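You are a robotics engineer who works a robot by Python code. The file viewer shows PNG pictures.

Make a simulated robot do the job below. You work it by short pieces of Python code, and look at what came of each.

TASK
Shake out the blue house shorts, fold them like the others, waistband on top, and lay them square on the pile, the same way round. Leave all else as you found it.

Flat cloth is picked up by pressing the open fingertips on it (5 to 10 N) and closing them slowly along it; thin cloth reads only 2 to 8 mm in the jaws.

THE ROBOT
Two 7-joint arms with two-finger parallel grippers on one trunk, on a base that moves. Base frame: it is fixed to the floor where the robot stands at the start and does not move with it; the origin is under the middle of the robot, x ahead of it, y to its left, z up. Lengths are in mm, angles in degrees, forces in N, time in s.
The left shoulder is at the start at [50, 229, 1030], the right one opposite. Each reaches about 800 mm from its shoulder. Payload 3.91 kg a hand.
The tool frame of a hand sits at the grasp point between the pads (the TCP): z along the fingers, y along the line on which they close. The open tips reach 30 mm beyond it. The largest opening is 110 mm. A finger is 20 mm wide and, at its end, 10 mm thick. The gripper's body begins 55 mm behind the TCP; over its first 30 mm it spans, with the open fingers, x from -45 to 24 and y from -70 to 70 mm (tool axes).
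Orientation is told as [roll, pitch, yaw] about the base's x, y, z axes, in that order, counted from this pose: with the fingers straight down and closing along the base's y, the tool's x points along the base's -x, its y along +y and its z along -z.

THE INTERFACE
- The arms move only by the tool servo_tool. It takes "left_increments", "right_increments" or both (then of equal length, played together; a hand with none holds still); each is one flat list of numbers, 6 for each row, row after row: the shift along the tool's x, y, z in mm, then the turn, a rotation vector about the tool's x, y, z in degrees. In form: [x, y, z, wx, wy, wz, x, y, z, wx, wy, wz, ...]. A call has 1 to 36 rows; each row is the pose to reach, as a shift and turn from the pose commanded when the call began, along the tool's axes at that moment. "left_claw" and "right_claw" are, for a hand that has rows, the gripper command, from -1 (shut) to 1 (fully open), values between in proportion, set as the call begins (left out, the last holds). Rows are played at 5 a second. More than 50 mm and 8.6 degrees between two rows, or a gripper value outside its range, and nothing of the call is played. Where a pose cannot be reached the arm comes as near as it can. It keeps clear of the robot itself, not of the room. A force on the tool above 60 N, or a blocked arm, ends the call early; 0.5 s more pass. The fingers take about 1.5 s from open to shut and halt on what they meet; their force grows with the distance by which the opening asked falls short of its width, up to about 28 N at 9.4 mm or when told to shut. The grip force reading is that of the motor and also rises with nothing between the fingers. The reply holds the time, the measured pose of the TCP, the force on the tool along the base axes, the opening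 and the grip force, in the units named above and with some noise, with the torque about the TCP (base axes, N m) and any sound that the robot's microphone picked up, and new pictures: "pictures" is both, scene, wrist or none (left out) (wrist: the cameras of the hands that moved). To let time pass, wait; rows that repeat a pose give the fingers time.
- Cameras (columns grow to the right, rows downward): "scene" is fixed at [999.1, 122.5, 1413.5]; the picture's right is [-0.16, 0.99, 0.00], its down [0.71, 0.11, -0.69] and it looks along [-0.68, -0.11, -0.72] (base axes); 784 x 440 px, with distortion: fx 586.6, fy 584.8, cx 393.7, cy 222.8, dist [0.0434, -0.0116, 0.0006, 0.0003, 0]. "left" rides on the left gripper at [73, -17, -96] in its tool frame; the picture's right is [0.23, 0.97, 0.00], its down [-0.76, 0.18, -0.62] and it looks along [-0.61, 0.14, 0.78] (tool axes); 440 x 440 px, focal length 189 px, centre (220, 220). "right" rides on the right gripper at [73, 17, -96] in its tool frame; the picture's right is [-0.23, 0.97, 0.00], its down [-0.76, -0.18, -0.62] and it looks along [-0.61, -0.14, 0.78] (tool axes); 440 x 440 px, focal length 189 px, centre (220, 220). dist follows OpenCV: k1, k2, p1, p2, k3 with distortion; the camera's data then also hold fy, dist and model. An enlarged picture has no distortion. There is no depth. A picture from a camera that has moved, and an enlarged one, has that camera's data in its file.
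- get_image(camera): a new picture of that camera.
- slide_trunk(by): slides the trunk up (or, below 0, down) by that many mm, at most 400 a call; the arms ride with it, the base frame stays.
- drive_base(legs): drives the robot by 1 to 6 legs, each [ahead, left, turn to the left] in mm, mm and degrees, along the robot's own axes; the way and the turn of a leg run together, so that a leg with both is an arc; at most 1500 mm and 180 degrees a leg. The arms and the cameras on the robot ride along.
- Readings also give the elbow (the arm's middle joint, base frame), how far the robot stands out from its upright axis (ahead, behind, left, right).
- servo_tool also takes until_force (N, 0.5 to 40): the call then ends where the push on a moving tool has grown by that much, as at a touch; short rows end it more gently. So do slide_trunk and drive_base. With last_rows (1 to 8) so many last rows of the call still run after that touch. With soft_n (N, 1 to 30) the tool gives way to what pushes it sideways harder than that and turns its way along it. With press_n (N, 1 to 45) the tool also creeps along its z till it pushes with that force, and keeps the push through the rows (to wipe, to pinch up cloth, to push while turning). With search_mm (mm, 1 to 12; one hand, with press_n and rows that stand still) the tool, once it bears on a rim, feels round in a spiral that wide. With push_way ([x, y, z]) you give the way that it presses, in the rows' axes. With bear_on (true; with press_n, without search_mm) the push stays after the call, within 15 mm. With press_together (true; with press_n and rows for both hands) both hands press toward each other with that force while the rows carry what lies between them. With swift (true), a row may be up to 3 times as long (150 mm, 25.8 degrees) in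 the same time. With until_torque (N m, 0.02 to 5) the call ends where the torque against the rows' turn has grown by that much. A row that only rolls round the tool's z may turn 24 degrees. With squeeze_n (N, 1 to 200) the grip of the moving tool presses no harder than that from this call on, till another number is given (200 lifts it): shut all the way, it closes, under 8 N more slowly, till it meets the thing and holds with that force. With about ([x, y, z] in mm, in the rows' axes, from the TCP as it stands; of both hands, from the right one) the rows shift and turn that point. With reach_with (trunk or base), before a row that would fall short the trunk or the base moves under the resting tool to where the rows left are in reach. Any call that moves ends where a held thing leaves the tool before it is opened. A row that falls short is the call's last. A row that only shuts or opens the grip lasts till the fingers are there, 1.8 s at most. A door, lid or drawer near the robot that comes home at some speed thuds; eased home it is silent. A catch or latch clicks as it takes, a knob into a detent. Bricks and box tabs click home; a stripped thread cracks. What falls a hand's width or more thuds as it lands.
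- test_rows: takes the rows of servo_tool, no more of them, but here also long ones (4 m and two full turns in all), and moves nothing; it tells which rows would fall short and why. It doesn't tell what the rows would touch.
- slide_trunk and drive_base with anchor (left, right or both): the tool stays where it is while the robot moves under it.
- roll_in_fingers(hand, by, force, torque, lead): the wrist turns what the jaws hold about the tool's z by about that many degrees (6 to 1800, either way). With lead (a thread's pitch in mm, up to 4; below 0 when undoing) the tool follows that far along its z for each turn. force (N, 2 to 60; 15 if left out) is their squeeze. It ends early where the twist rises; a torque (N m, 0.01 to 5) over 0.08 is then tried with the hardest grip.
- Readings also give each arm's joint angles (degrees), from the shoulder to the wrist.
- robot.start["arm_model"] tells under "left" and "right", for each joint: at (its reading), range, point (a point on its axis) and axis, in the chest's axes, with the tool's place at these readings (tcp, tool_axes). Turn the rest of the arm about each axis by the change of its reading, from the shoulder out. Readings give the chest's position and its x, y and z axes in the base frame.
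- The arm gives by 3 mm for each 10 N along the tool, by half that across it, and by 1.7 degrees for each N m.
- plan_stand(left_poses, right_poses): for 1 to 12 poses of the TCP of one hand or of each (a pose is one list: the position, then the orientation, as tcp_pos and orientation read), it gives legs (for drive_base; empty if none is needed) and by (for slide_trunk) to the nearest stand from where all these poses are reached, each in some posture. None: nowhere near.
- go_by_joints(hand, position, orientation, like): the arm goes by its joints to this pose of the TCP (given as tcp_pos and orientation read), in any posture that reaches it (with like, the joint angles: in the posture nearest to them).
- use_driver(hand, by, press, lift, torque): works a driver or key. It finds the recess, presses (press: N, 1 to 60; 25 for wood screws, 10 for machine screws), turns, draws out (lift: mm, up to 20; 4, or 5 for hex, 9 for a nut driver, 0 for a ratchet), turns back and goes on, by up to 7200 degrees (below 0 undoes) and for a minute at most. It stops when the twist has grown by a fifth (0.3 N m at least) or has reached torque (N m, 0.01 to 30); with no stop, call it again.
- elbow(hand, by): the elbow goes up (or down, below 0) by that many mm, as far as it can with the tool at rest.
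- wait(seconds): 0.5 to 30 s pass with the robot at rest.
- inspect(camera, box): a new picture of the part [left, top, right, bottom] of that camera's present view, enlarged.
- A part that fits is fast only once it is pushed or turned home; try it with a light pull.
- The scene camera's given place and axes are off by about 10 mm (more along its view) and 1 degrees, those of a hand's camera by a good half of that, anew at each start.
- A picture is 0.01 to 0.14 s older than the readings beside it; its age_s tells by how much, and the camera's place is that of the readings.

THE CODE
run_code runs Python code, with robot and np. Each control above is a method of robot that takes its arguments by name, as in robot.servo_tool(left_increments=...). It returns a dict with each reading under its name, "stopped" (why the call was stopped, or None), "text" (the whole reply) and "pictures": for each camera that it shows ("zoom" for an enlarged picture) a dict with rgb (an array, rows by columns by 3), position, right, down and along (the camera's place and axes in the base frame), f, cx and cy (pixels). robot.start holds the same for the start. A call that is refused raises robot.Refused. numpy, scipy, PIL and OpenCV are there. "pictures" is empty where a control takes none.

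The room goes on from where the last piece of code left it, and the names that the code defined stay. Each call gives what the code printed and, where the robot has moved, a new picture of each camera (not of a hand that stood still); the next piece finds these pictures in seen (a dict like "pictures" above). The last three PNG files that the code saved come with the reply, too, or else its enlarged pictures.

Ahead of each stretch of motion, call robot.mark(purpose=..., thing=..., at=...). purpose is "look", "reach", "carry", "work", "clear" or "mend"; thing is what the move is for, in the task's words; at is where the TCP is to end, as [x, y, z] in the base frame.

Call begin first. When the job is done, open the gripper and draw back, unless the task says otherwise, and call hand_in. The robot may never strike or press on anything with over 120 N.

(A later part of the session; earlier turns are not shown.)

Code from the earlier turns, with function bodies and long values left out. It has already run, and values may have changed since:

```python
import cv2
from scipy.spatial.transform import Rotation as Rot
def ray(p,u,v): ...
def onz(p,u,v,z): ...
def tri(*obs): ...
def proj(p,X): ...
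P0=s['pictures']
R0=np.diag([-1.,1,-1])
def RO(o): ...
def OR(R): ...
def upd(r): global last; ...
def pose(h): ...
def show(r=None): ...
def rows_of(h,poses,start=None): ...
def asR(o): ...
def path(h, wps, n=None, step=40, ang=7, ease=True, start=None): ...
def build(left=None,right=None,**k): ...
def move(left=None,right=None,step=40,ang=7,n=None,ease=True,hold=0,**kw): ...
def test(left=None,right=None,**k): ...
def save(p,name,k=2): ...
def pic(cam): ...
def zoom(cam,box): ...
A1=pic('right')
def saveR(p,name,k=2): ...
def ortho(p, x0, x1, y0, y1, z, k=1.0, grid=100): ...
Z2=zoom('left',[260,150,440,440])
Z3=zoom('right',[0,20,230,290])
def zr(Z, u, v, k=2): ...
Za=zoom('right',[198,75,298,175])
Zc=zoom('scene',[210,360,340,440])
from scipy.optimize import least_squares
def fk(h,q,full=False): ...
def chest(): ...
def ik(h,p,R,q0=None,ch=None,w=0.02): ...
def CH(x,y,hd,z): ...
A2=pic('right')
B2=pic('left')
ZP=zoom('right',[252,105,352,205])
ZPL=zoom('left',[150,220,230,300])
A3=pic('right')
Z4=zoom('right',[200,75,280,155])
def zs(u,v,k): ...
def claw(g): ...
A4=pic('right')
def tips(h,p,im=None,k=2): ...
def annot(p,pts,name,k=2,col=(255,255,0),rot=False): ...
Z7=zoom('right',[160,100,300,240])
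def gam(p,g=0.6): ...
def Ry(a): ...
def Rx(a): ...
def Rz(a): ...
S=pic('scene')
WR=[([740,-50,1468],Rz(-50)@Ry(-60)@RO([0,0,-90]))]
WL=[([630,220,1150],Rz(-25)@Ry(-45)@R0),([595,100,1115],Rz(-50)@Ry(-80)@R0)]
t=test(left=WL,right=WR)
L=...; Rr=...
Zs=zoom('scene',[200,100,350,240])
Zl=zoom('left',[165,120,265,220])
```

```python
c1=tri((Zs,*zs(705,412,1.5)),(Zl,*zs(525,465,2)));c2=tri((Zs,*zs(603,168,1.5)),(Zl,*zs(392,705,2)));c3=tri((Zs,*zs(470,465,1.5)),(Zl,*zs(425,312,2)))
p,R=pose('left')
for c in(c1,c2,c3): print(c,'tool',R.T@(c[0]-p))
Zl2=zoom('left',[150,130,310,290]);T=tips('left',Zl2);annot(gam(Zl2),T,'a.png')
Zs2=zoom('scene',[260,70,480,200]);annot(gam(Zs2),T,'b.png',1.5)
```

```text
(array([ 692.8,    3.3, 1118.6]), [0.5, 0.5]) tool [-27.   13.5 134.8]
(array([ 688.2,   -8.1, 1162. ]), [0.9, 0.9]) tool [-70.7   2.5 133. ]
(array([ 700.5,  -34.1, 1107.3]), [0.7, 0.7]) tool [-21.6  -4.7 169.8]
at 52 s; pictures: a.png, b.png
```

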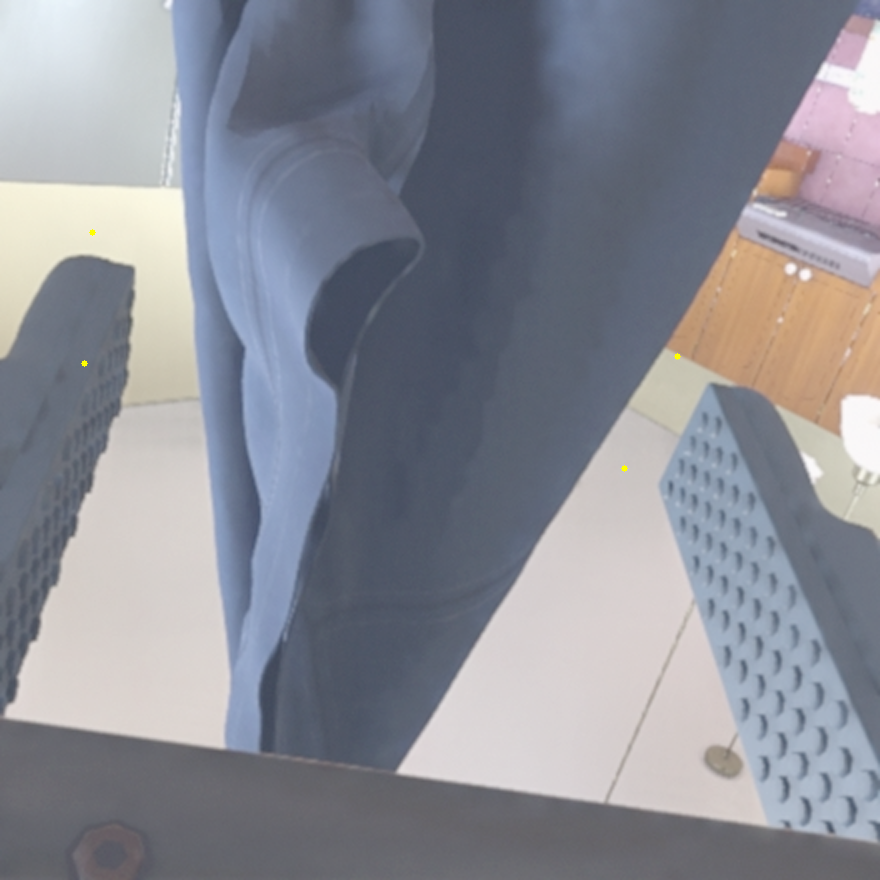

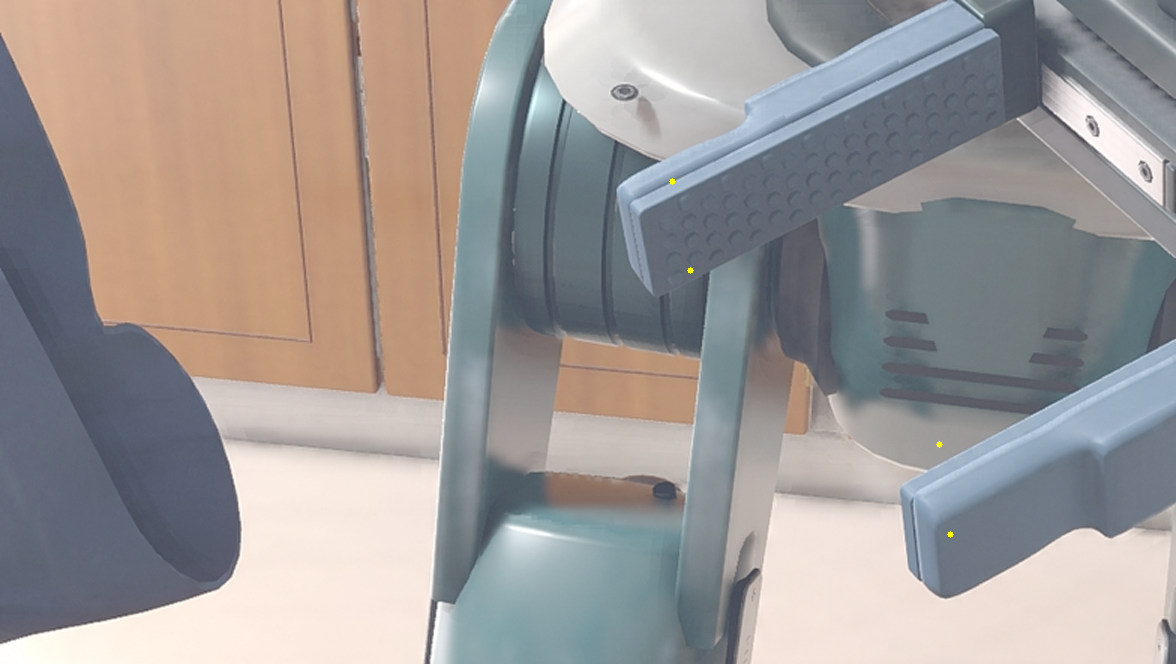

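```python
offs=[]
for (a,b),Tt in zip([((658,295),(133,266)),((902,488),(660,487)),((910,568),(710,383))],[T[1],T[2],T[3]]):
    X,e=tri((Zs2,*zs(*a,1.5)),(Zl2,*zs(*b,2)));offs.append(Tt-X);print(e,Tt-X)
off=np.mean(offs,0)
k1=tri((Zs2,*zs(222,583,1.5)),(Zl2,*zs(422,240,2)));k2=tri((Zs2,*zs(105,325,1.5)),(Zl2,*zs(335,390,2)))
for c in(c1,k1,c2,k2,c3): print(c[0]+off,c[1],'tool',R.T@(c[0]+off-p))
```

```text
[2.1, 2.1] [-10.3   3.7  -4.5]
[0.2, 0.2] [-22.    3.7  -9.6]
[1.1, 1.1] [-19.7   4.   -8.6]
[ 675.4    7.1 1111.1] [0.5, 0.5] tool [-17.1   2.7 122.2]
[ 677.6    7.3 1113.2] [1.5, 1.5] tool [-19.4   4.5 123.1]
[ 670.9   -4.3 1154.5] [0.9, 0.9] tool [-60.8  -8.2 120.4]
[ 673.9   -5.1 1157.1] [0.0, 0.0] tool [-63.9  -6.4 122.5]
[ 683.1  -30.3 1099.8] [0.7, 0.7] tool [-11.7 -15.4 157.2]
at 52 s; pictures: none, as the robot has not moved
```

```python
tg=p+R@np.array([-32,-6,120]);mid=p+R@np.array([-30,-5,70])
robot.mark(purpose='reach',thing='second waistband corner of the blue house shorts',at=[round(float(x)) for x in tg])
r=move(left=[(mid,R),(tg,R)],step=28,left_claw=claw(60))
Zl2=zoom('left',[150,130,310,290]);save(gam(Zl2),'a.png')
Zs2=zoom('scene',[180,80,400,220]);save(gam(Zs2),'b.png',1.5)
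```

```text
t 54.0 stopped None
  left [670.4, 3.9, 1124.4] [-0.8, -80.0, -49.1] F [0.3, -0.7, -0.2] gap 60.4 grip 0.0 q [69.3, 24.6, -77.2, 118.4, 12.3, -45.3, 62.1] el [532.3, 441.1, 1101.4]
  right [739.6, -49.5, 1468.2] [60.1, 0.1, -140.0] F [0.4, -0.3, -2.2] gap 3.2 grip 28.1 q [145.1, 2.9, -113.1, 54.0, -98.7, 107.2, -12.7] el [443.2, -124.6, 1447.8]
at 56 s; pictures: scene, left, a.png, b.png
```

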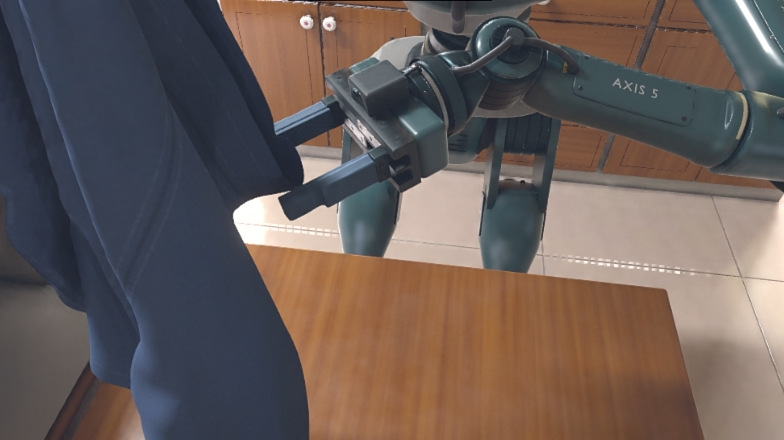

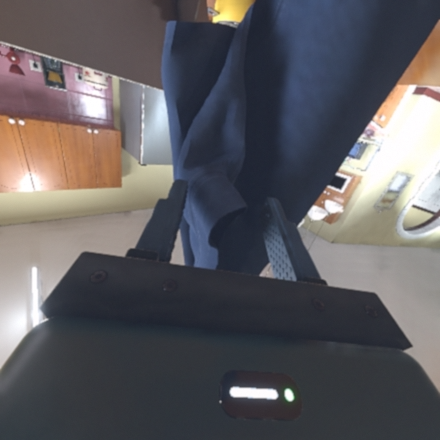

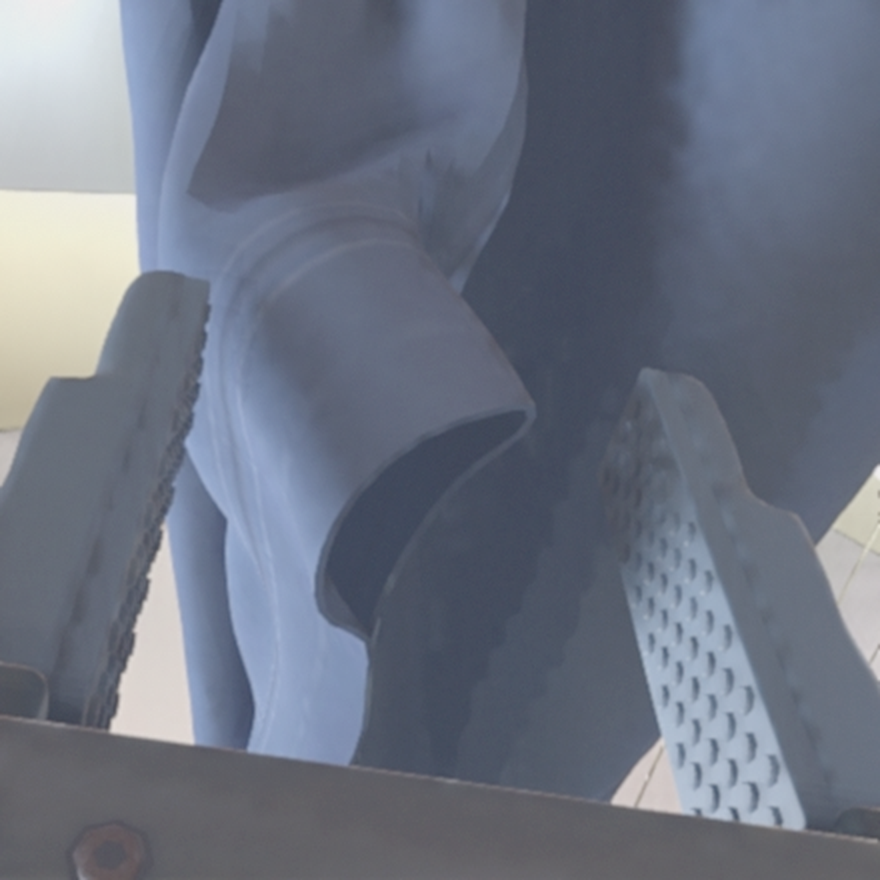

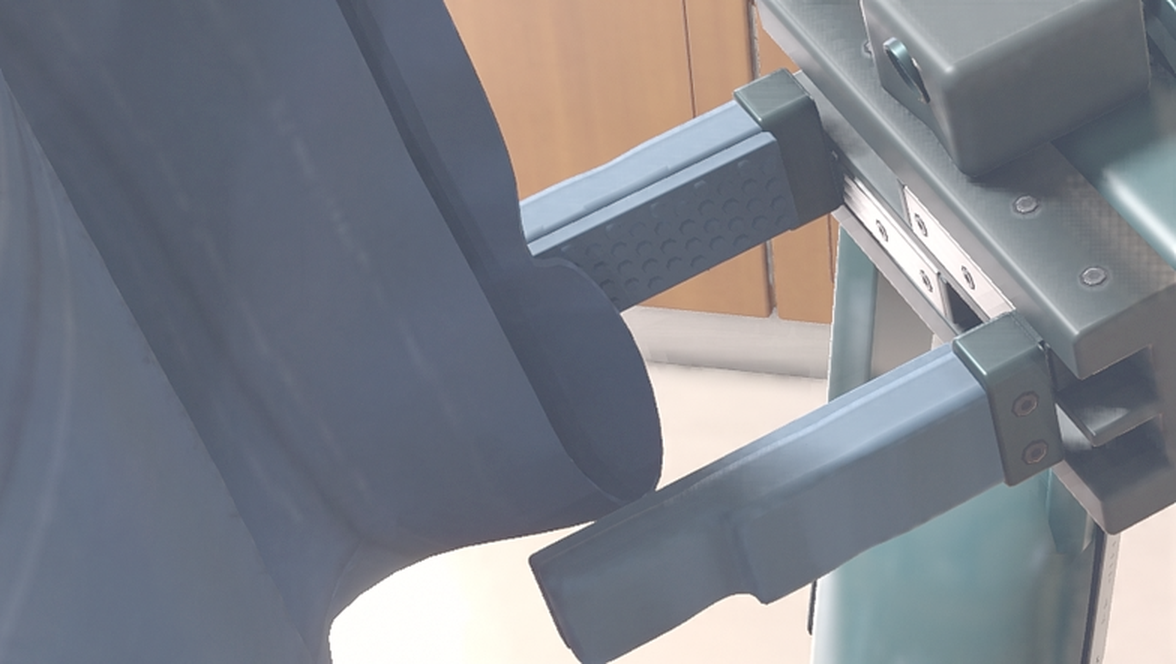

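```python
p,R=pose('left')
X,e=tri((Zl,*zs(525,465,2)),(Zl2,*zs(530,412,2)));print(X,e,R.T@(X-p))
robot.mark(purpose='work',thing='grip the second waistband corner',at=[round(float(x)) for x in p])
r=upd(robot.servo_tool(left_increments=[0]*6,left_claw=-1));show(r)
Zl3=zoom('left',[150,130,310,290]);save(gam(Zl3),'a.png')
Zs3=zoom('scene',[180,80,400,220]);save(gam(Zs3),'b.png',1.5)
```

```text
[ 692.1    4.2 1118.1] [0.7, 0.7] [ 3.7 16.8 14.6]
t 57.6 stopped None
  left [669.2, 2.5, 1125.1] [-1.1, -80.2, -48.9] F [0.1, 0.0, -0.4] gap 2.9 grip 27.8 q [69.3, 24.5, -77.1, 118.5, 12.4, -45.6, 62.1] el [532.3, 441.1, 1101.4]
  right [739.6, -49.5, 1468.2] [60.1, 0.1, -140.0] F [0.2, -0.1, -2.6] gap 3.2 grip 28.2 q [145.1, 2.9, -113.1, 54.0, -98.7, 107.2, -12.7] el [443.2, -124.6, 1447.8]
at 58 s; pictures: scene, left, a.png, b.png
```

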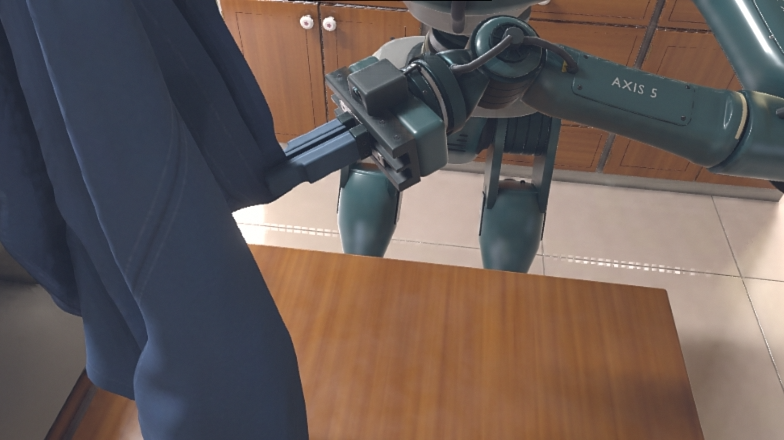

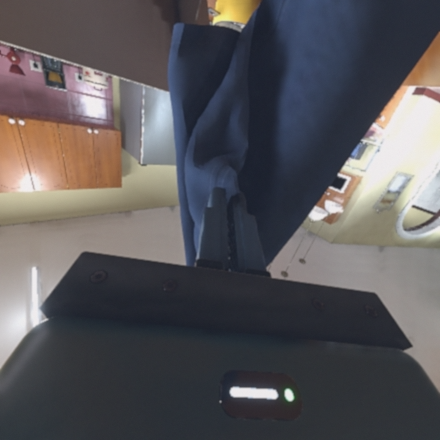

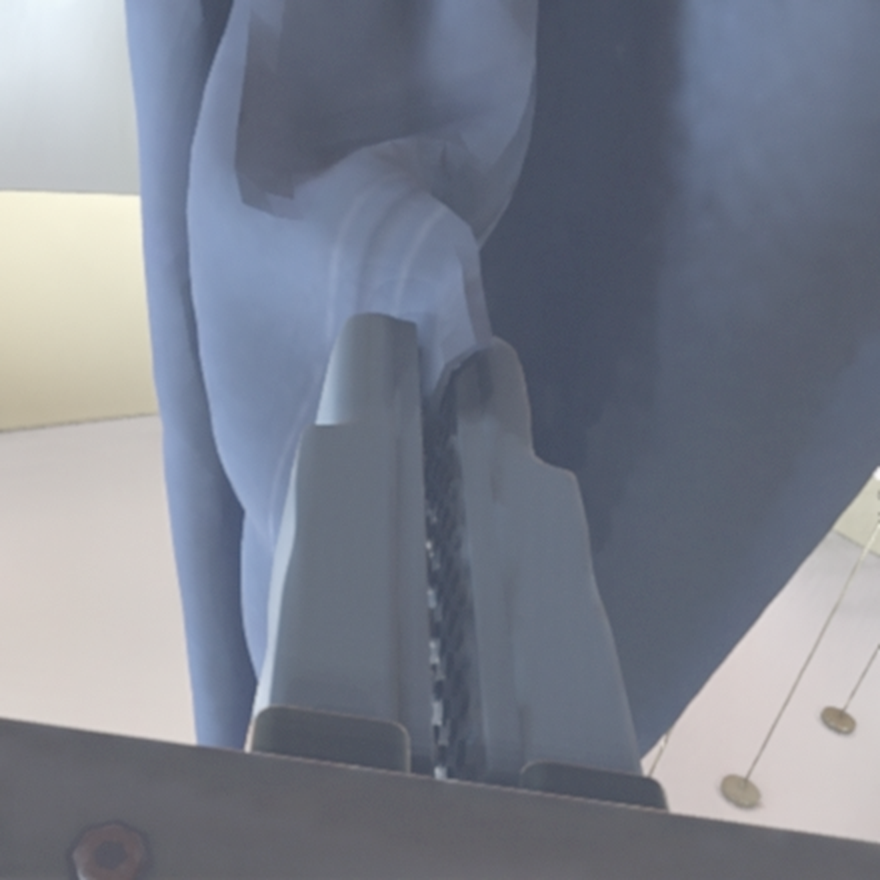

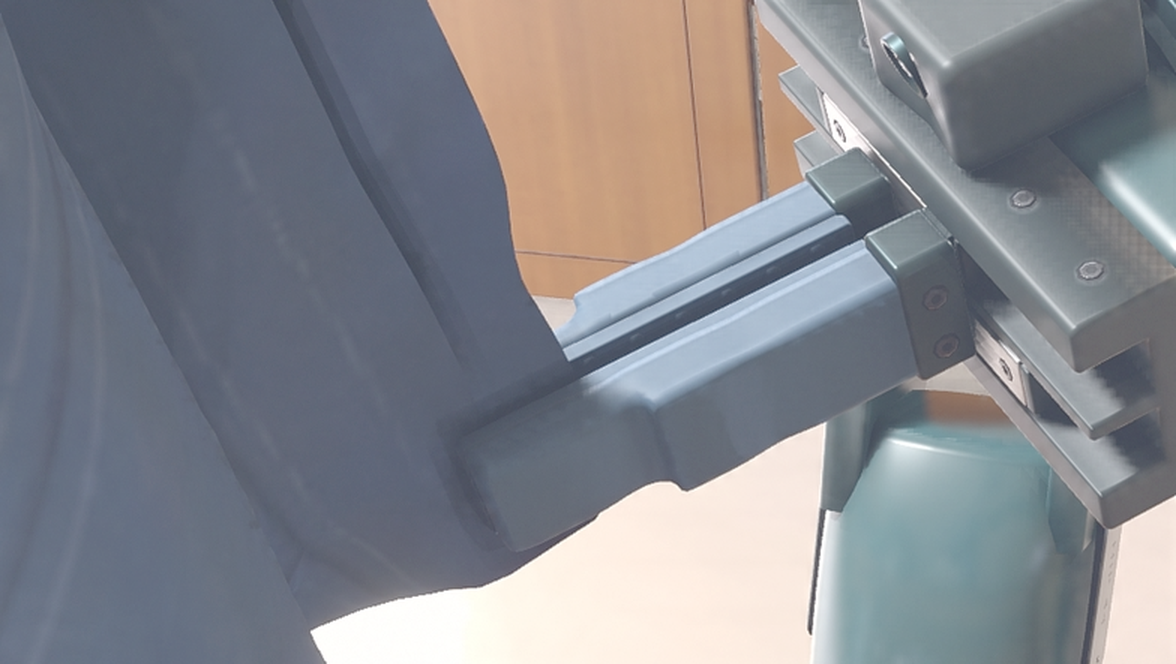

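```python
RH=Ry(-50)@RO([0,0,-90])
WR=[([670,-87,1345],RH)];WL=[([670,257,1345],RH)]
t=test(left=WL,right=WR)
if 'every row is in reach' in t['text']:
    robot.mark(purpose='work',thing='spread the blue house shorts by the waistband',at=[670,257,1345])
    r=move(left=WL,right=WR,step=32,ang=7,hold=2)
    save(gam(pic('scene')),'a.png',1.5);save(gam(pic('right')),'b.png')
```

```text
every row is in reach
t 62.1 stopped None
  left [669.6, 256.5, 1344.4] [50.1, 0.2, -90.1] F [0.2, -4.1, -1.8] gap 2.9 grip 28.0 q [129.5, 42.2, -82.9, 109.3, 82.7, -92.4, -24.0] el [441.2, 521.4, 1355.7]
  right [669.7, -85.0, 1345.4] [49.9, 0.4, -89.7] F [-0.7, 4.3, -0.4] gap 3.1 grip 28.1 q [144.2, 47.2, -100.7, 110.7, -89.8, 81.6, -26.6] el [394.4, -341.8, 1379.2]
at 64 s; pictures: scene, right, left, a.png, b.png
```

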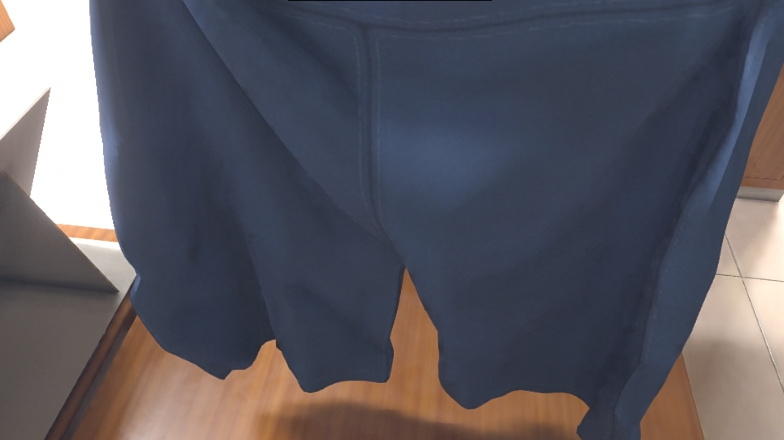

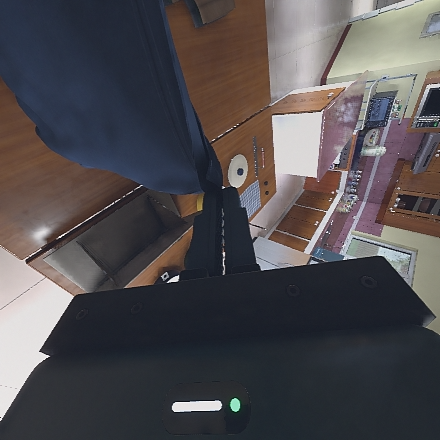

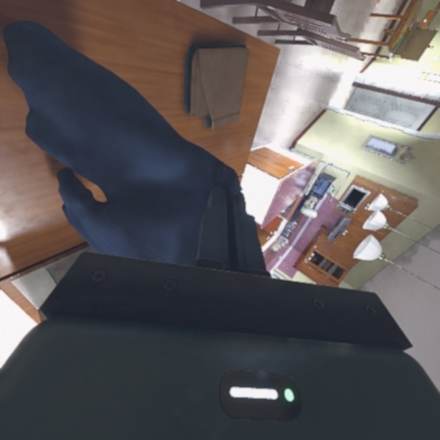

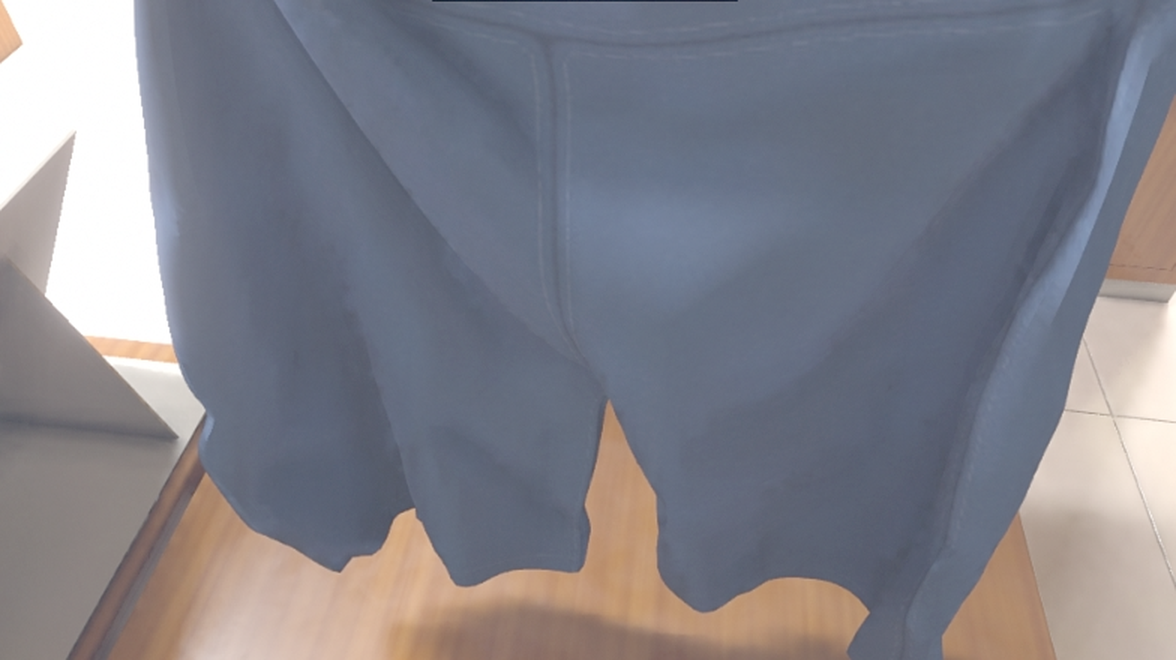

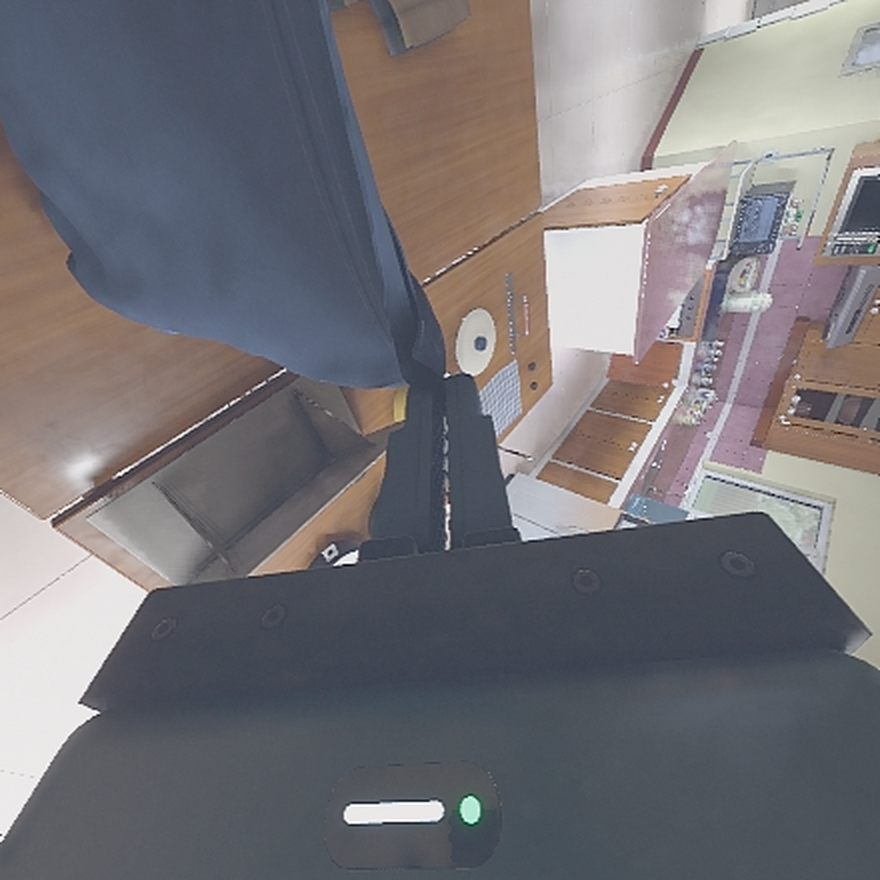

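```python
Rn=pic('right');Ln=pic('left');Sn=pic('scene')
IM={'right':[P0['right'],A1,A2,A3,Rr,Rn],'left':[P0['left'],B2,L,Ln]}
sift=cv2.SIFT_create(contrastThreshold=0.015)
def feats(p):
    g=cv2.cvtColor(p['rgb'],cv2.COLOR_RGB2GRAY);g=cv2.resize(g,None,fx=2,fy=2,interpolation=cv2.INTER_CUBIC)
    g=cv2.createCLAHE(2.0,(4,4)).apply(g);m=np.zeros_like(g);m[:500]=255
    k,d=sift.detectAndCompute(g,m);return (np.array([x.pt for x in k])+.5)/2-.5-0.125,d
def cam_c(p,x):
    # x: rotation vector (deg) and shift (mm) in the camera's own axes
    A=np.stack([p['right'],p['down'],p['along']],1);U,_,Vt=np.linalg.svd(A);A=U@Vt
    B=A@Rot.from_rotvec(np.radians(x[:3])).as_matrix();q=dict(p)
    q['position']=p['position']+A@x[3:6];q['right'],q['down'],q['along']=B.T;return q
def rays(p,uv):
    d=p['along']+np.outer((uv[:,0]-p['cx'])/p['f'],p['right'])+np.outer((uv[:,1]-p['cy'])/p.get('fy',p['f']),p['down']);return d/np.linalg.norm(d,axis=1)[:,None]
def epi(a,ua,b,ub):
    da,db=rays(a,ua),rays(b,ub);t=b['position']-a['position'];t/=np.linalg.norm(t)
    na,nb=np.cross(t,da),np.cross(t,db)
    return np.sum(na*db,1)/np.sqrt(np.sum(na**2,1)+np.sum(nb**2,1))*189
ALL=[(h,p,feats(p)) for h in IM for p in IM[h]];M=[]
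for i in range(len(ALL)):
    for j in range(i):
        (ha,a,(ka,da)),(hb,b,(kb,db))=ALL[i],ALL[j]
        ms=[m for m,n in cv2.BFMatcher().knnMatch(da,db,k=2) if m.distance<0.72*n.distance]
        if not ms: continue
        ua=ka[[m.queryIdx for m in ms]];ub=kb[[m.trainIdx for m in ms]]
        ok=(np.abs(epi(a,ua,b,ub))<5)&(np.linalg.norm(ua-ub,axis=1)>3)
        if ok.sum()>=4: M.append((ha,a,ua[ok],hb,b,ub[ok]));print(i,j,ok.sum(),end=' | ')
Zr=zoom('right',[170,160,270,260]);Zq=zoom('left',[170,160,270,260]);save(gam(Zr,.45),'a.png');save(gam(Zq,.45),'b.png')
```

```text
1 0 9 | 2 1 29 | 3 2 7 | 4 2 17 | 5 0 10 | 5 2 12 | 5 4 11 | 6 0 5 | 7 2 4 | 7 3 5 | 7 6 6 | 9 2 5 | 9 5 13 | 9 8 5 |
at 67 s; pictures: a.png, b.png
```

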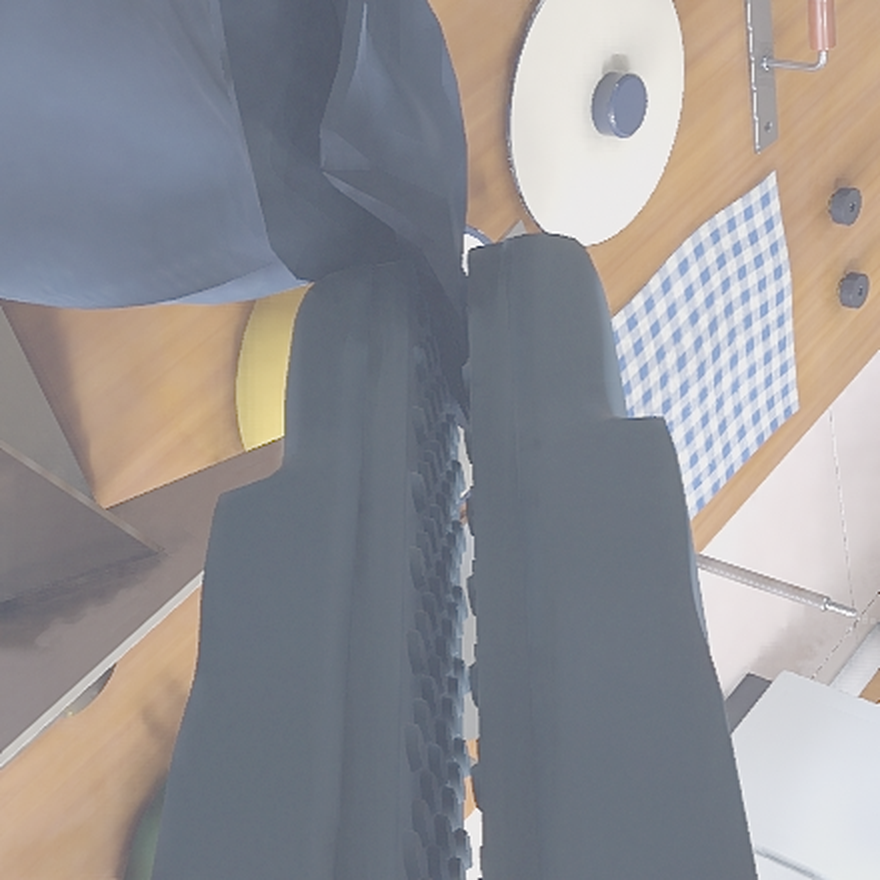

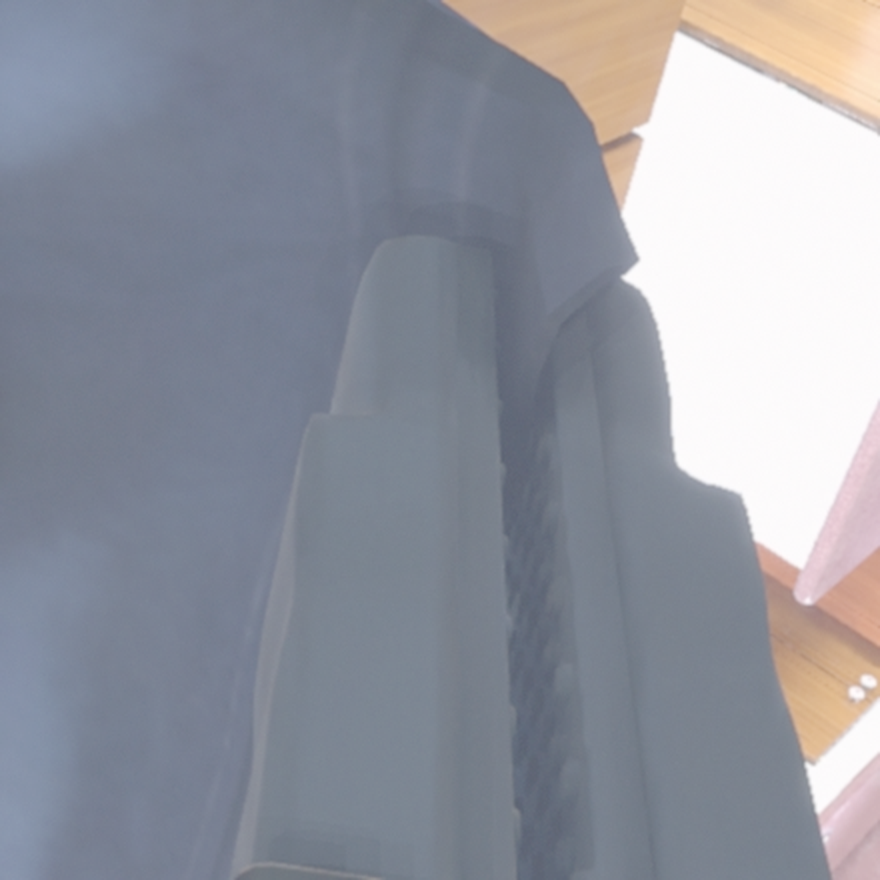

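```python
def axes(p):
    A=np.stack([p['right'],p['down'],p['along']],1);U,_,Vt=np.linalg.svd(A);return U@Vt
AT={};CT={}
for h in('left','right'):
    t0,Rt=np.array(robot.start[h+'_tcp_pos']),RO(robot.start[h+'_orientation'])
    AT[h]=Rt.T@axes(P0[h]);CT[h]=Rt.T@(P0[h]['position']-t0);print(h,CT[h])
CT={'left':np.array([73,-17,-96.]),'right':np.array([73,17,-96.])}
def corr(p,A,x):
    Q=A@Rot.from_rotvec(np.radians(x[:3])).as_matrix()@A.T;q=dict(p)
    q['position']=p['position']+A@x[3:6]
    for k in('right','down','along'): q[k]=Q@p[k]
    return q
def toolof(h,A,pos):
    Rt=A@AT[h].T;return pos-Rt@CT[h],Rt
AS=axes(P0['scene']);AL2=R@AT['left']
Ztmp=zoom('scene',[260,70,480,200])
FT=[('right',Z7,axes(A4),(10,-21),zs(200,595,2)),('right',Z7,axes(A4),(-10,-21),zs(245,715,2)),('right',Z7,axes(A4),(10,21),zs(560,523,2)),
('right',ZP,axes(A2),(10,55),zr(ZP,487,270)),('right',ZP,axes(A2),(-10,55),zr(ZP,493,75)),
('right',Z3,axes(A1),(10,-55),zr(Z3,393,285)),('right',Z3,axes(A1),(-10,-55),zr(Z3,358,228)),
('left',Zl2,AL2,(10,-40),zs(133,266,2)),('left',Zl2,AL2,(10,40),zs(710,383,2)),('left',Zl2,AL2,(-10,40),zs(660,487,2)),('left',Zl2,AL2,(10,-30.2),zs(209,281,2)),('left',Zl2,AL2,(10,30.2),zs(645,369,2)),
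('left',Z2,axes(P0['left']),(10,54.9),zr(Z2,435,715)),('left',Z2,axes(P0['left']),(-10,54.9),zr(Z2,465,663))]
SC=[(Ztmp,T[0],zs(636,208,1.5)),(Ztmp,T[1],zs(658,295,1.5)),(Ztmp,T[2],zs(902,488,1.5)),(Ztmp,T[3],zs(910,568,1.5))]
S0=P0['scene']
PT=[([('scene',S0,AS,(177,237)),('right',A1,axes(A1),(63,14)),('right',P0['right'],axes(P0['right']),(176,188))],782),
([('scene',S0,AS,(666,290)),('left',P0['left'],axes(P0['left']),(346,160)),('left',B2,axes(B2),(321,3))],782),
([('scene',S0,AS,(152,246)),('right',Z3,axes(A1),zr(Z3,675,780)),('right',A3,axes(A3),(76.5,202.5))],None),
([('scene',S0,AS,(118,292)),('right',Z3,axes(A1),zr(Z3,541,600))],None),
([('right',Za,axes(A1),zr(Za,583,285)),('right',Z4,axes(A3),zs(245,659,2)),('right',Z7,axes(A4),zs(338,501,2)),('scene',Zc,AS,zs(230,497,1.5))],None),
([('right',ZP,axes(A2),zr(ZP,630,573)),('left',ZPL,axes(B2),zr(ZPL,744,522))],None),
([('right',ZP,axes(A2),zr(ZP,640,645)),('left',ZPL,axes(B2),zr(ZPL,712,602))],782)]
idx={'right':0,'left':6,'scene':12}
def res(x,verbose=False):
    X=lambda h:x[idx[h]:idx[h]+6];o=[]
    for ha,a,ua,hb,b,ub in M: o+=list(epi(corr(a,axes(a),X(ha)),ua,corr(b,axes(b),X(hb)),ub)/0.6)
    n0=len(o)
    for h,z,A,(fx,fy),uv in FT:
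        t,Rt=toolof(h,A,z['position']);P=t+Rt@np.array([fx*x[18],fy+np.sign(fy)*x[20],30+x[19]])
        o+=list((proj(corr(z,A,X(h)),P)[0]-uv)*189/z['f']/0.7)
    for z,P,uv in SC: o+=list((proj(corr(z,AS,X('scene')),P)[0]-uv)*586/z['f']/2)
    n1=len(o)
    for obs,zz in PT:
        cs=[(corr(z,A,X(h)),*uv) for h,z,A,uv in obs];P,_=tri(*cs)
        for c,u,v in cs: o+=list((proj(c,P)[0]-(u,v))*189/c['f']/0.6)
        if zz: o.append((P[2]-zz)/2)
        if verbose: print(P,_)
    if verbose: print(np.median(np.abs(o[:n0])),np.array(o[n0:n1]),np.array(o[n1:]))
    return np.r_[o,x[:18]/np.array([.6]*3+[5]*3+[.6]*3+[5]*3+[1]*3+[10]*3),(x[18]-1)/.1,x[19]/1,x[20]/1]
x0=np.zeros(21);x0[18]=1
fit=least_squares(res,x0,loss='soft_l1');XC=fit.x;print(np.round(XC,2).tolist());res(XC,True);
```

```text
left [ 72.1 -15.1 -95.8]
right [ 73.1  15.6 -95.6]
[-0.34, 0.62, -0.86, -2.42, -1.61, -2.87, -0.11, -0.59, 0.4, -2.79, -1.6, -5.29, -0.15, 0.57, -0.97, 1.47, -4.79, -13.14, 0.93, -5.12, 0.19]
[ 477.1 -270.   776.6] [3.5, 2.7, 3.1]
[449.  428.8 776.5] [1.0, 0.8, 1.5]
[ 506.5 -296.5  787.1] [1.4, 0.3, 1.5]
[ 590.4 -303.4  785.9] [0.1, 0.1]
[739.4 -89.9 794.4] [1.3, 1.2, 0.4, 0.3]
[1145.6  180.9  814. ] [0.5, 0.5]
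[1141.6  183.8  780.4] [0.2, 0.2]
0.5804794279020564 [-0.5 -1.1 -0.9 -0.7 -1.6  0.2  0.3 -0.  -0.1  0.2  0.3 -0.6 -1.1  0.5
  0.3  0.5  0.1 -0.2  0.2 -1.   0.1  0.5 -0.1  0.   0.2 -0.6 -0.2  0.4
  0.7  0.7  0.2  0.6 -0.4 -0.8 -0.2 -0.2] [ 1.2  0.6 -4.5 -3.2 -0.8  2.5 -2.7  0.4  0.2  0.8 -0.  -1.3 -0.5 -2.8
 -0.5 -0.2  0.4  0.6 -0.2 -1.2 -0.1 -0.   0.1 -0.  -0.9  0.4  0.8 -1.2
 -0.5 -0.5  0.  -0.2  0.   0.3  0.1 -0.3  0.   0.2  0.  -0.1 -0.8]
at 67 s; pictures: 095_zoom.png
```

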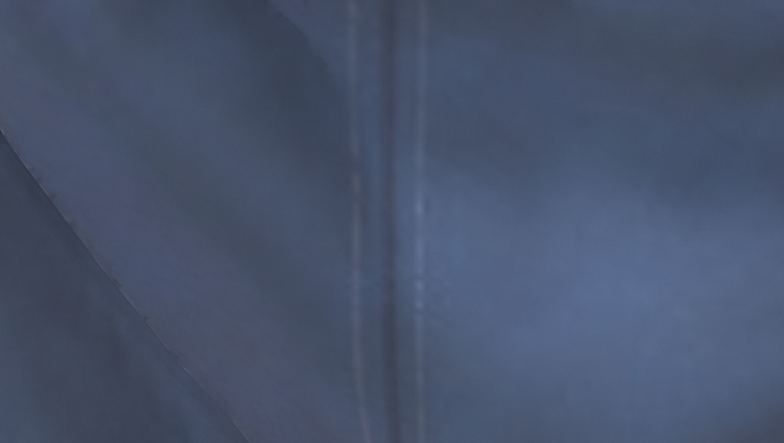

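```python
def fix(cam,p,parent=None):
    A=AS if cam=='scene' else axes(parent or p);return corr(p,A,XC[idx[cam]:idx[cam]+6])
def pic(cam): return fix(cam,robot.get_image(camera=cam)['pictures'][cam])
def zoom(cam,box):
    par=None if cam=='scene' else robot.get_image(camera=cam)['pictures'][cam]
    return fix(cam,robot.inspect(camera=cam,box=[int(b) for b in box])['pictures']['zoom'],par)
robot.mark(purpose='work',thing='shake out the blue house shorts',at=[410,310,1345])
r=upd(robot.drive_base(legs=[[-260,50,2]]));show(r);print(r['robot x, y, heading'])
pl,Rl=pose('left');pr,Rr_=pose('right');e=(pl-pr)/np.linalg.norm(pl-pr);fw=np.cross(e,[0,0,1])
up=np.array([0,0,1.]);seq=[(45,110),(-10,-10),(45,110),(-10,-10),(45,110),(-10,-10),(0,0),(0,0)]
a=dict(left_increments=rows_of('left',[(pl-3*e+fw*f+up*u,Rl) for f,u in seq]),right_increments=rows_of('right',[(pr+3*e+fw*f+up*u,Rr_) for f,u in seq]))
t=robot.test_rows(**a);print(t['text'])
if 'every row is in reach' in t['text']:
    r=upd(robot.servo_tool(**a,swift=True));show(r)
save(gam(pic('scene')),'a.png',1.5)
```

```text
t 69.4 stopped None
  left [399.9, 317.2, 1345.3] [50.1, 0.2, -87.9] F [0.8, -4.3, -1.8] gap 2.9 grip 27.9 q [129.5, 42.2, -82.9, 109.3, 82.7, -92.4, -24.0] el [162.1, 573.3, 1354.0]
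  right [410.3, -23.5, 1344.8] [49.8, 0.4, -87.5] F [0.1, 3.9, -0.1] gap 3.1 grip 27.9 q [144.3, 47.1, -100.8, 110.7, -89.7, 81.6, -26.6] el [146.9, -292.3, 1376.9]
[-57.0, 147.0, 2.6]
every row is in reach
t 73.0 stopped None
  left [401.7, 312.0, 1343.3] [50.0, 0.2, -87.7] F [-0.2, -0.2, -1.5] gap 2.9 grip 28.1 q [129.1, 41.2, -82.9, 108.7, 82.1, -92.5, -23.4] el [165.2, 570.7, 1352.1]
  right [410.0, -16.8, 1343.0] [49.8, 0.4, -87.5] F [0.5, 0.7, -0.8] gap 3.2 grip 28.5 q [144.3, 45.9, -100.9, 110.4, -89.6, 81.4, -25.6] el [147.7, -289.3, 1383.6]
at 74 s; pictures: scene, right, left, a.png
```

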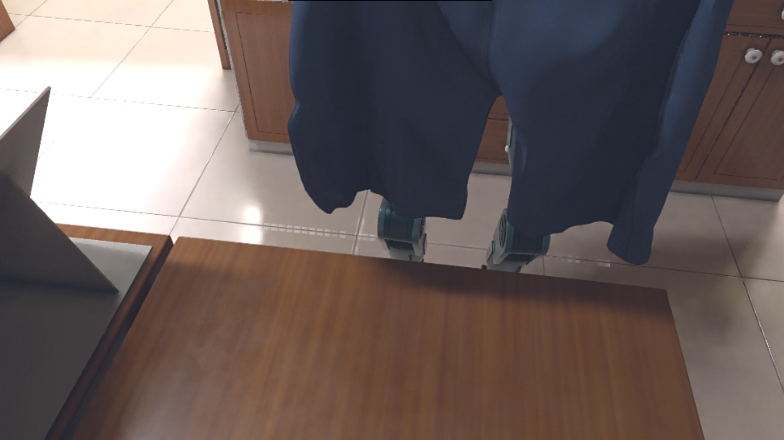

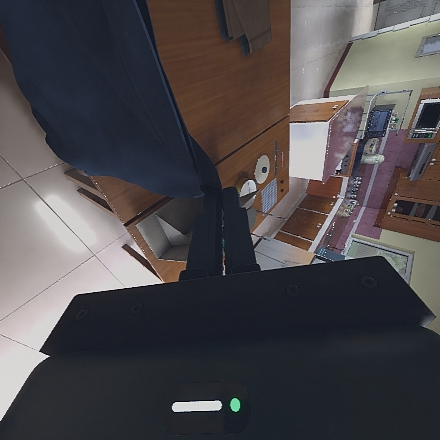

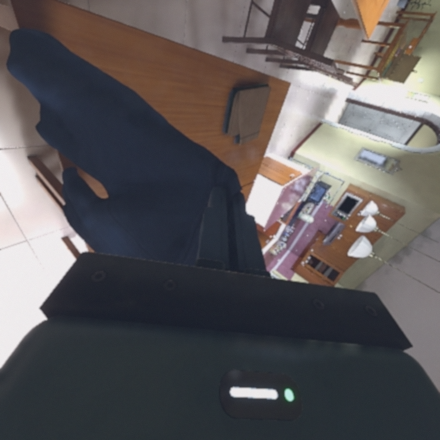

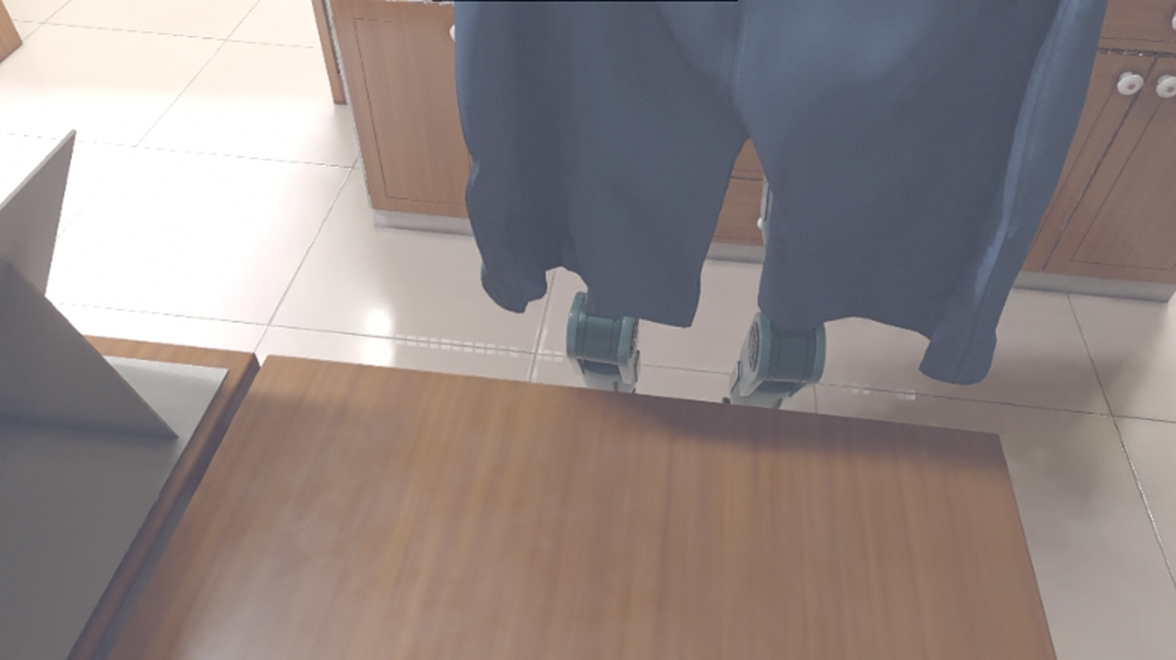

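```python
TH=2.3;eu=np.array([np.cos(np.radians(TH)),np.sin(np.radians(TH)),0]);ev=np.array([-eu[1],eu[0],0]);O=np.array([449,429,0.])
def TB(u,v,z): return O+eu*u+ev*v+np.array([0,0,z])   # table frame: u from the near edge, v from the left edge (negative on the table)
def toTB(p): p=np.array(p,float)-O;return np.array([p@eu,p@ev,p[2]])
print(toTB(pose('left')[0]),toTB(pose('right')[0]))
VC=-280;HW=167
def both(u,z,pit,vc=None,hw=None):
    vc=VC if vc is None else vc;hw=hw or HW;R_=Rz(TH)@Ry(pit)@RO([0,0,-90]);return (TB(u,vc+hw,z),R_),(TB(u,vc-hw,z),R_)
l,r_=both(-70,1130,5)
t=test(left=[l],right=[r_])
if 'every row is in reach' in t['text']:
    robot.mark(purpose='work',thing='lay the blue house shorts flat on the table',at=[round(float(x)) for x in l[0]])
    r=move(left=[l],right=[r_],step=35,ang=7)
    save(gam(pic('scene')),'a.png',1.5)
```

```text
[ -52.  -115.  1343.3] [ -56.9 -443.9 1343. ]
every row is in reach
t 80.3 stopped None
  left [379.5, 315.1, 1130.7] [-5.0, 0.0, -87.9] F [-0.8, -0.7, -1.1] gap 2.9 grip 27.8 q [107.6, 37.7, -91.5, 97.3, 109.3, -99.8, -29.3] el [221.1, 556.4, 1274.4]
  right [398.1, -23.7, 1131.8] [-4.8, 0.0, -87.8] F [-0.3, 2.1, -0.1] gap 3.1 grip 28.3 q [121.2, 39.9, -109.7, 97.4, -62.8, 91.4, -36.7] el [227.0, -259.7, 1322.2]
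at 81 s; pictures: scene, right, left, a.png
```

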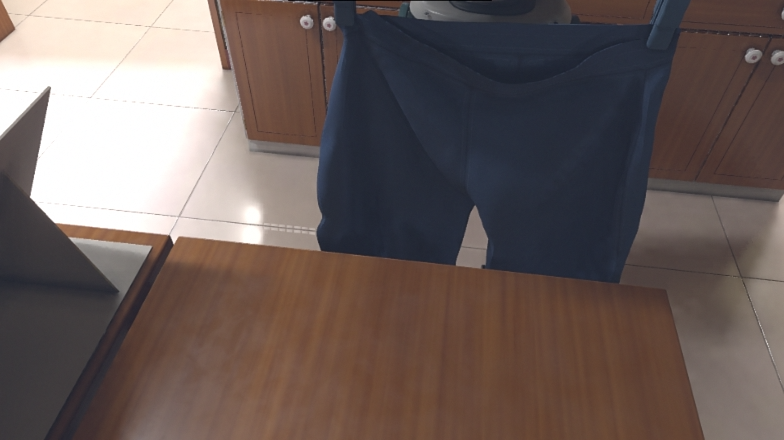

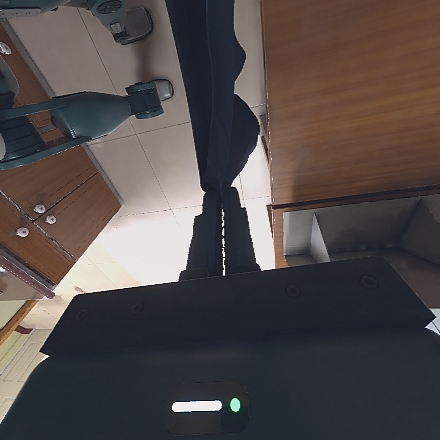

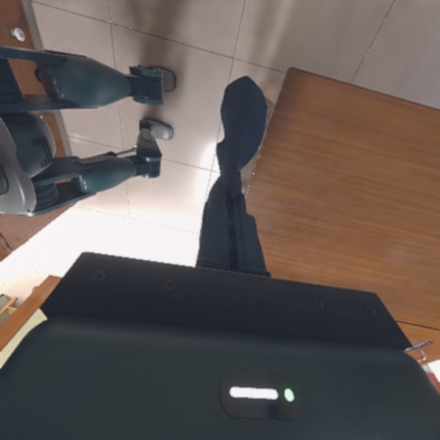

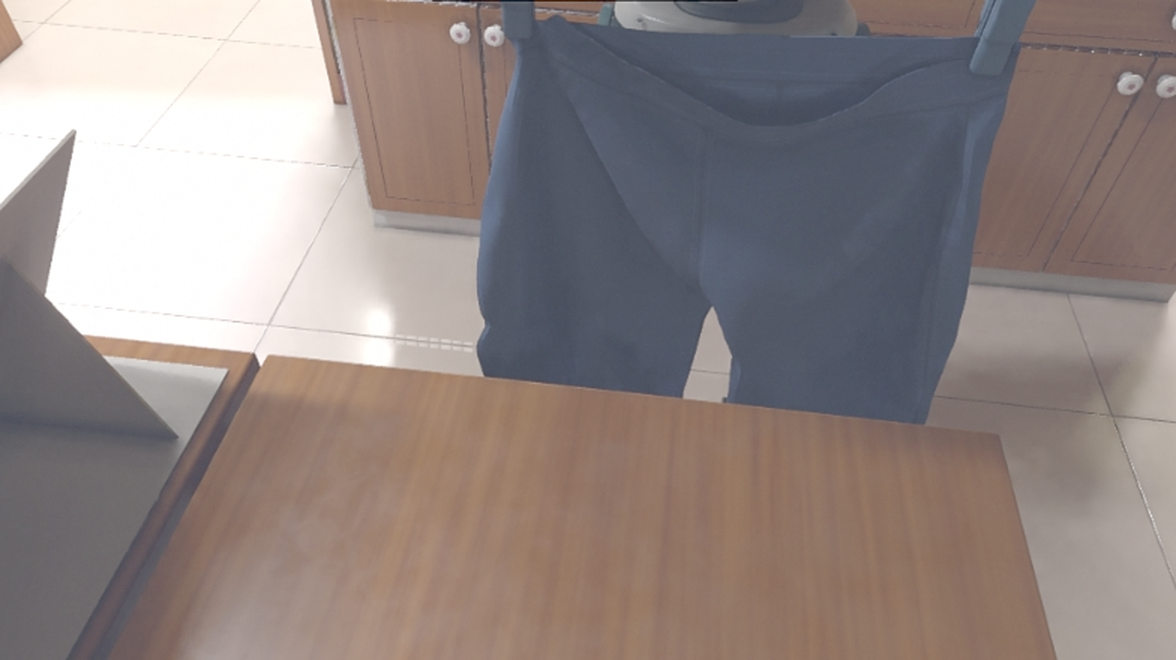

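```python
wp=[both(-55,950,3),both(-10,895,0),both(90,880,-10)]
WL=[w[0] for w in wp];WR=[w[1] for w in wp]
t=test(left=WL,right=WR)
if 'every row is in reach' in t['text']:
    robot.mark(purpose='work',thing='lay the blue house shorts flat on the table',at=[round(float(x)) for x in TB(400,VC+HW,880)])
    r=move(left=WL,right=WR,step=32)
    save(gam(pic('scene')),'a.png',1.5)
    r=upd(robot.drive_base(legs=[[320,0,0]]));show(r);print(r['robot x, y, heading'])
    save(gam(pic('scene')),'b.png',1.5)
```

```text
every row is in reach
t 86.6 stopped None
  left [543.4, 319.9, 880.5] [10.0, -0.1, -87.7] F [-0.6, -1.0, -0.7] gap 2.9 grip 27.9 q [82.4, 21.4, -102.1, 61.1, 84.0, -66.0, -47.3] el [270.2, 478.1, 1154.4]
  right [555.4, -13.4, 879.3] [9.6, -0.1, -87.6] F [-2.1, 0.2, -0.3] gap 3.1 grip 27.9 q [89.5, 23.1, -116.4, 63.1, -84.5, 58.8, -49.4] el [297.9, -179.3, 1185.5]
t 94.6 stopped stopped in leg 1: the robot was blocked (the scanner: something stands in the base's way); the commanded pose is now the measured one
  left [852.5, 336.9, 880.9] [10.1, 0.0, -87.4] F [-0.6, -0.9, 0.2] gap 3.0 grip 27.7 q [82.4, 21.3, -102.2, 61.2, 83.8, -66.0, -47.1] el [581.8, 498.6, 1150.0]
  right [865.2, 3.5, 881.8] [9.7, -0.1, -87.3] F [-1.1, -0.3, -0.7] gap 3.1 grip 28.1 q [89.8, 23.2, -116.4, 63.4, -84.6, 58.9, -49.2] el [609.0, -163.3, 1184.3]
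[251.3, 157.9, 2.9]
at 95 s; pictures: scene, right, left, a.png, b.png
```

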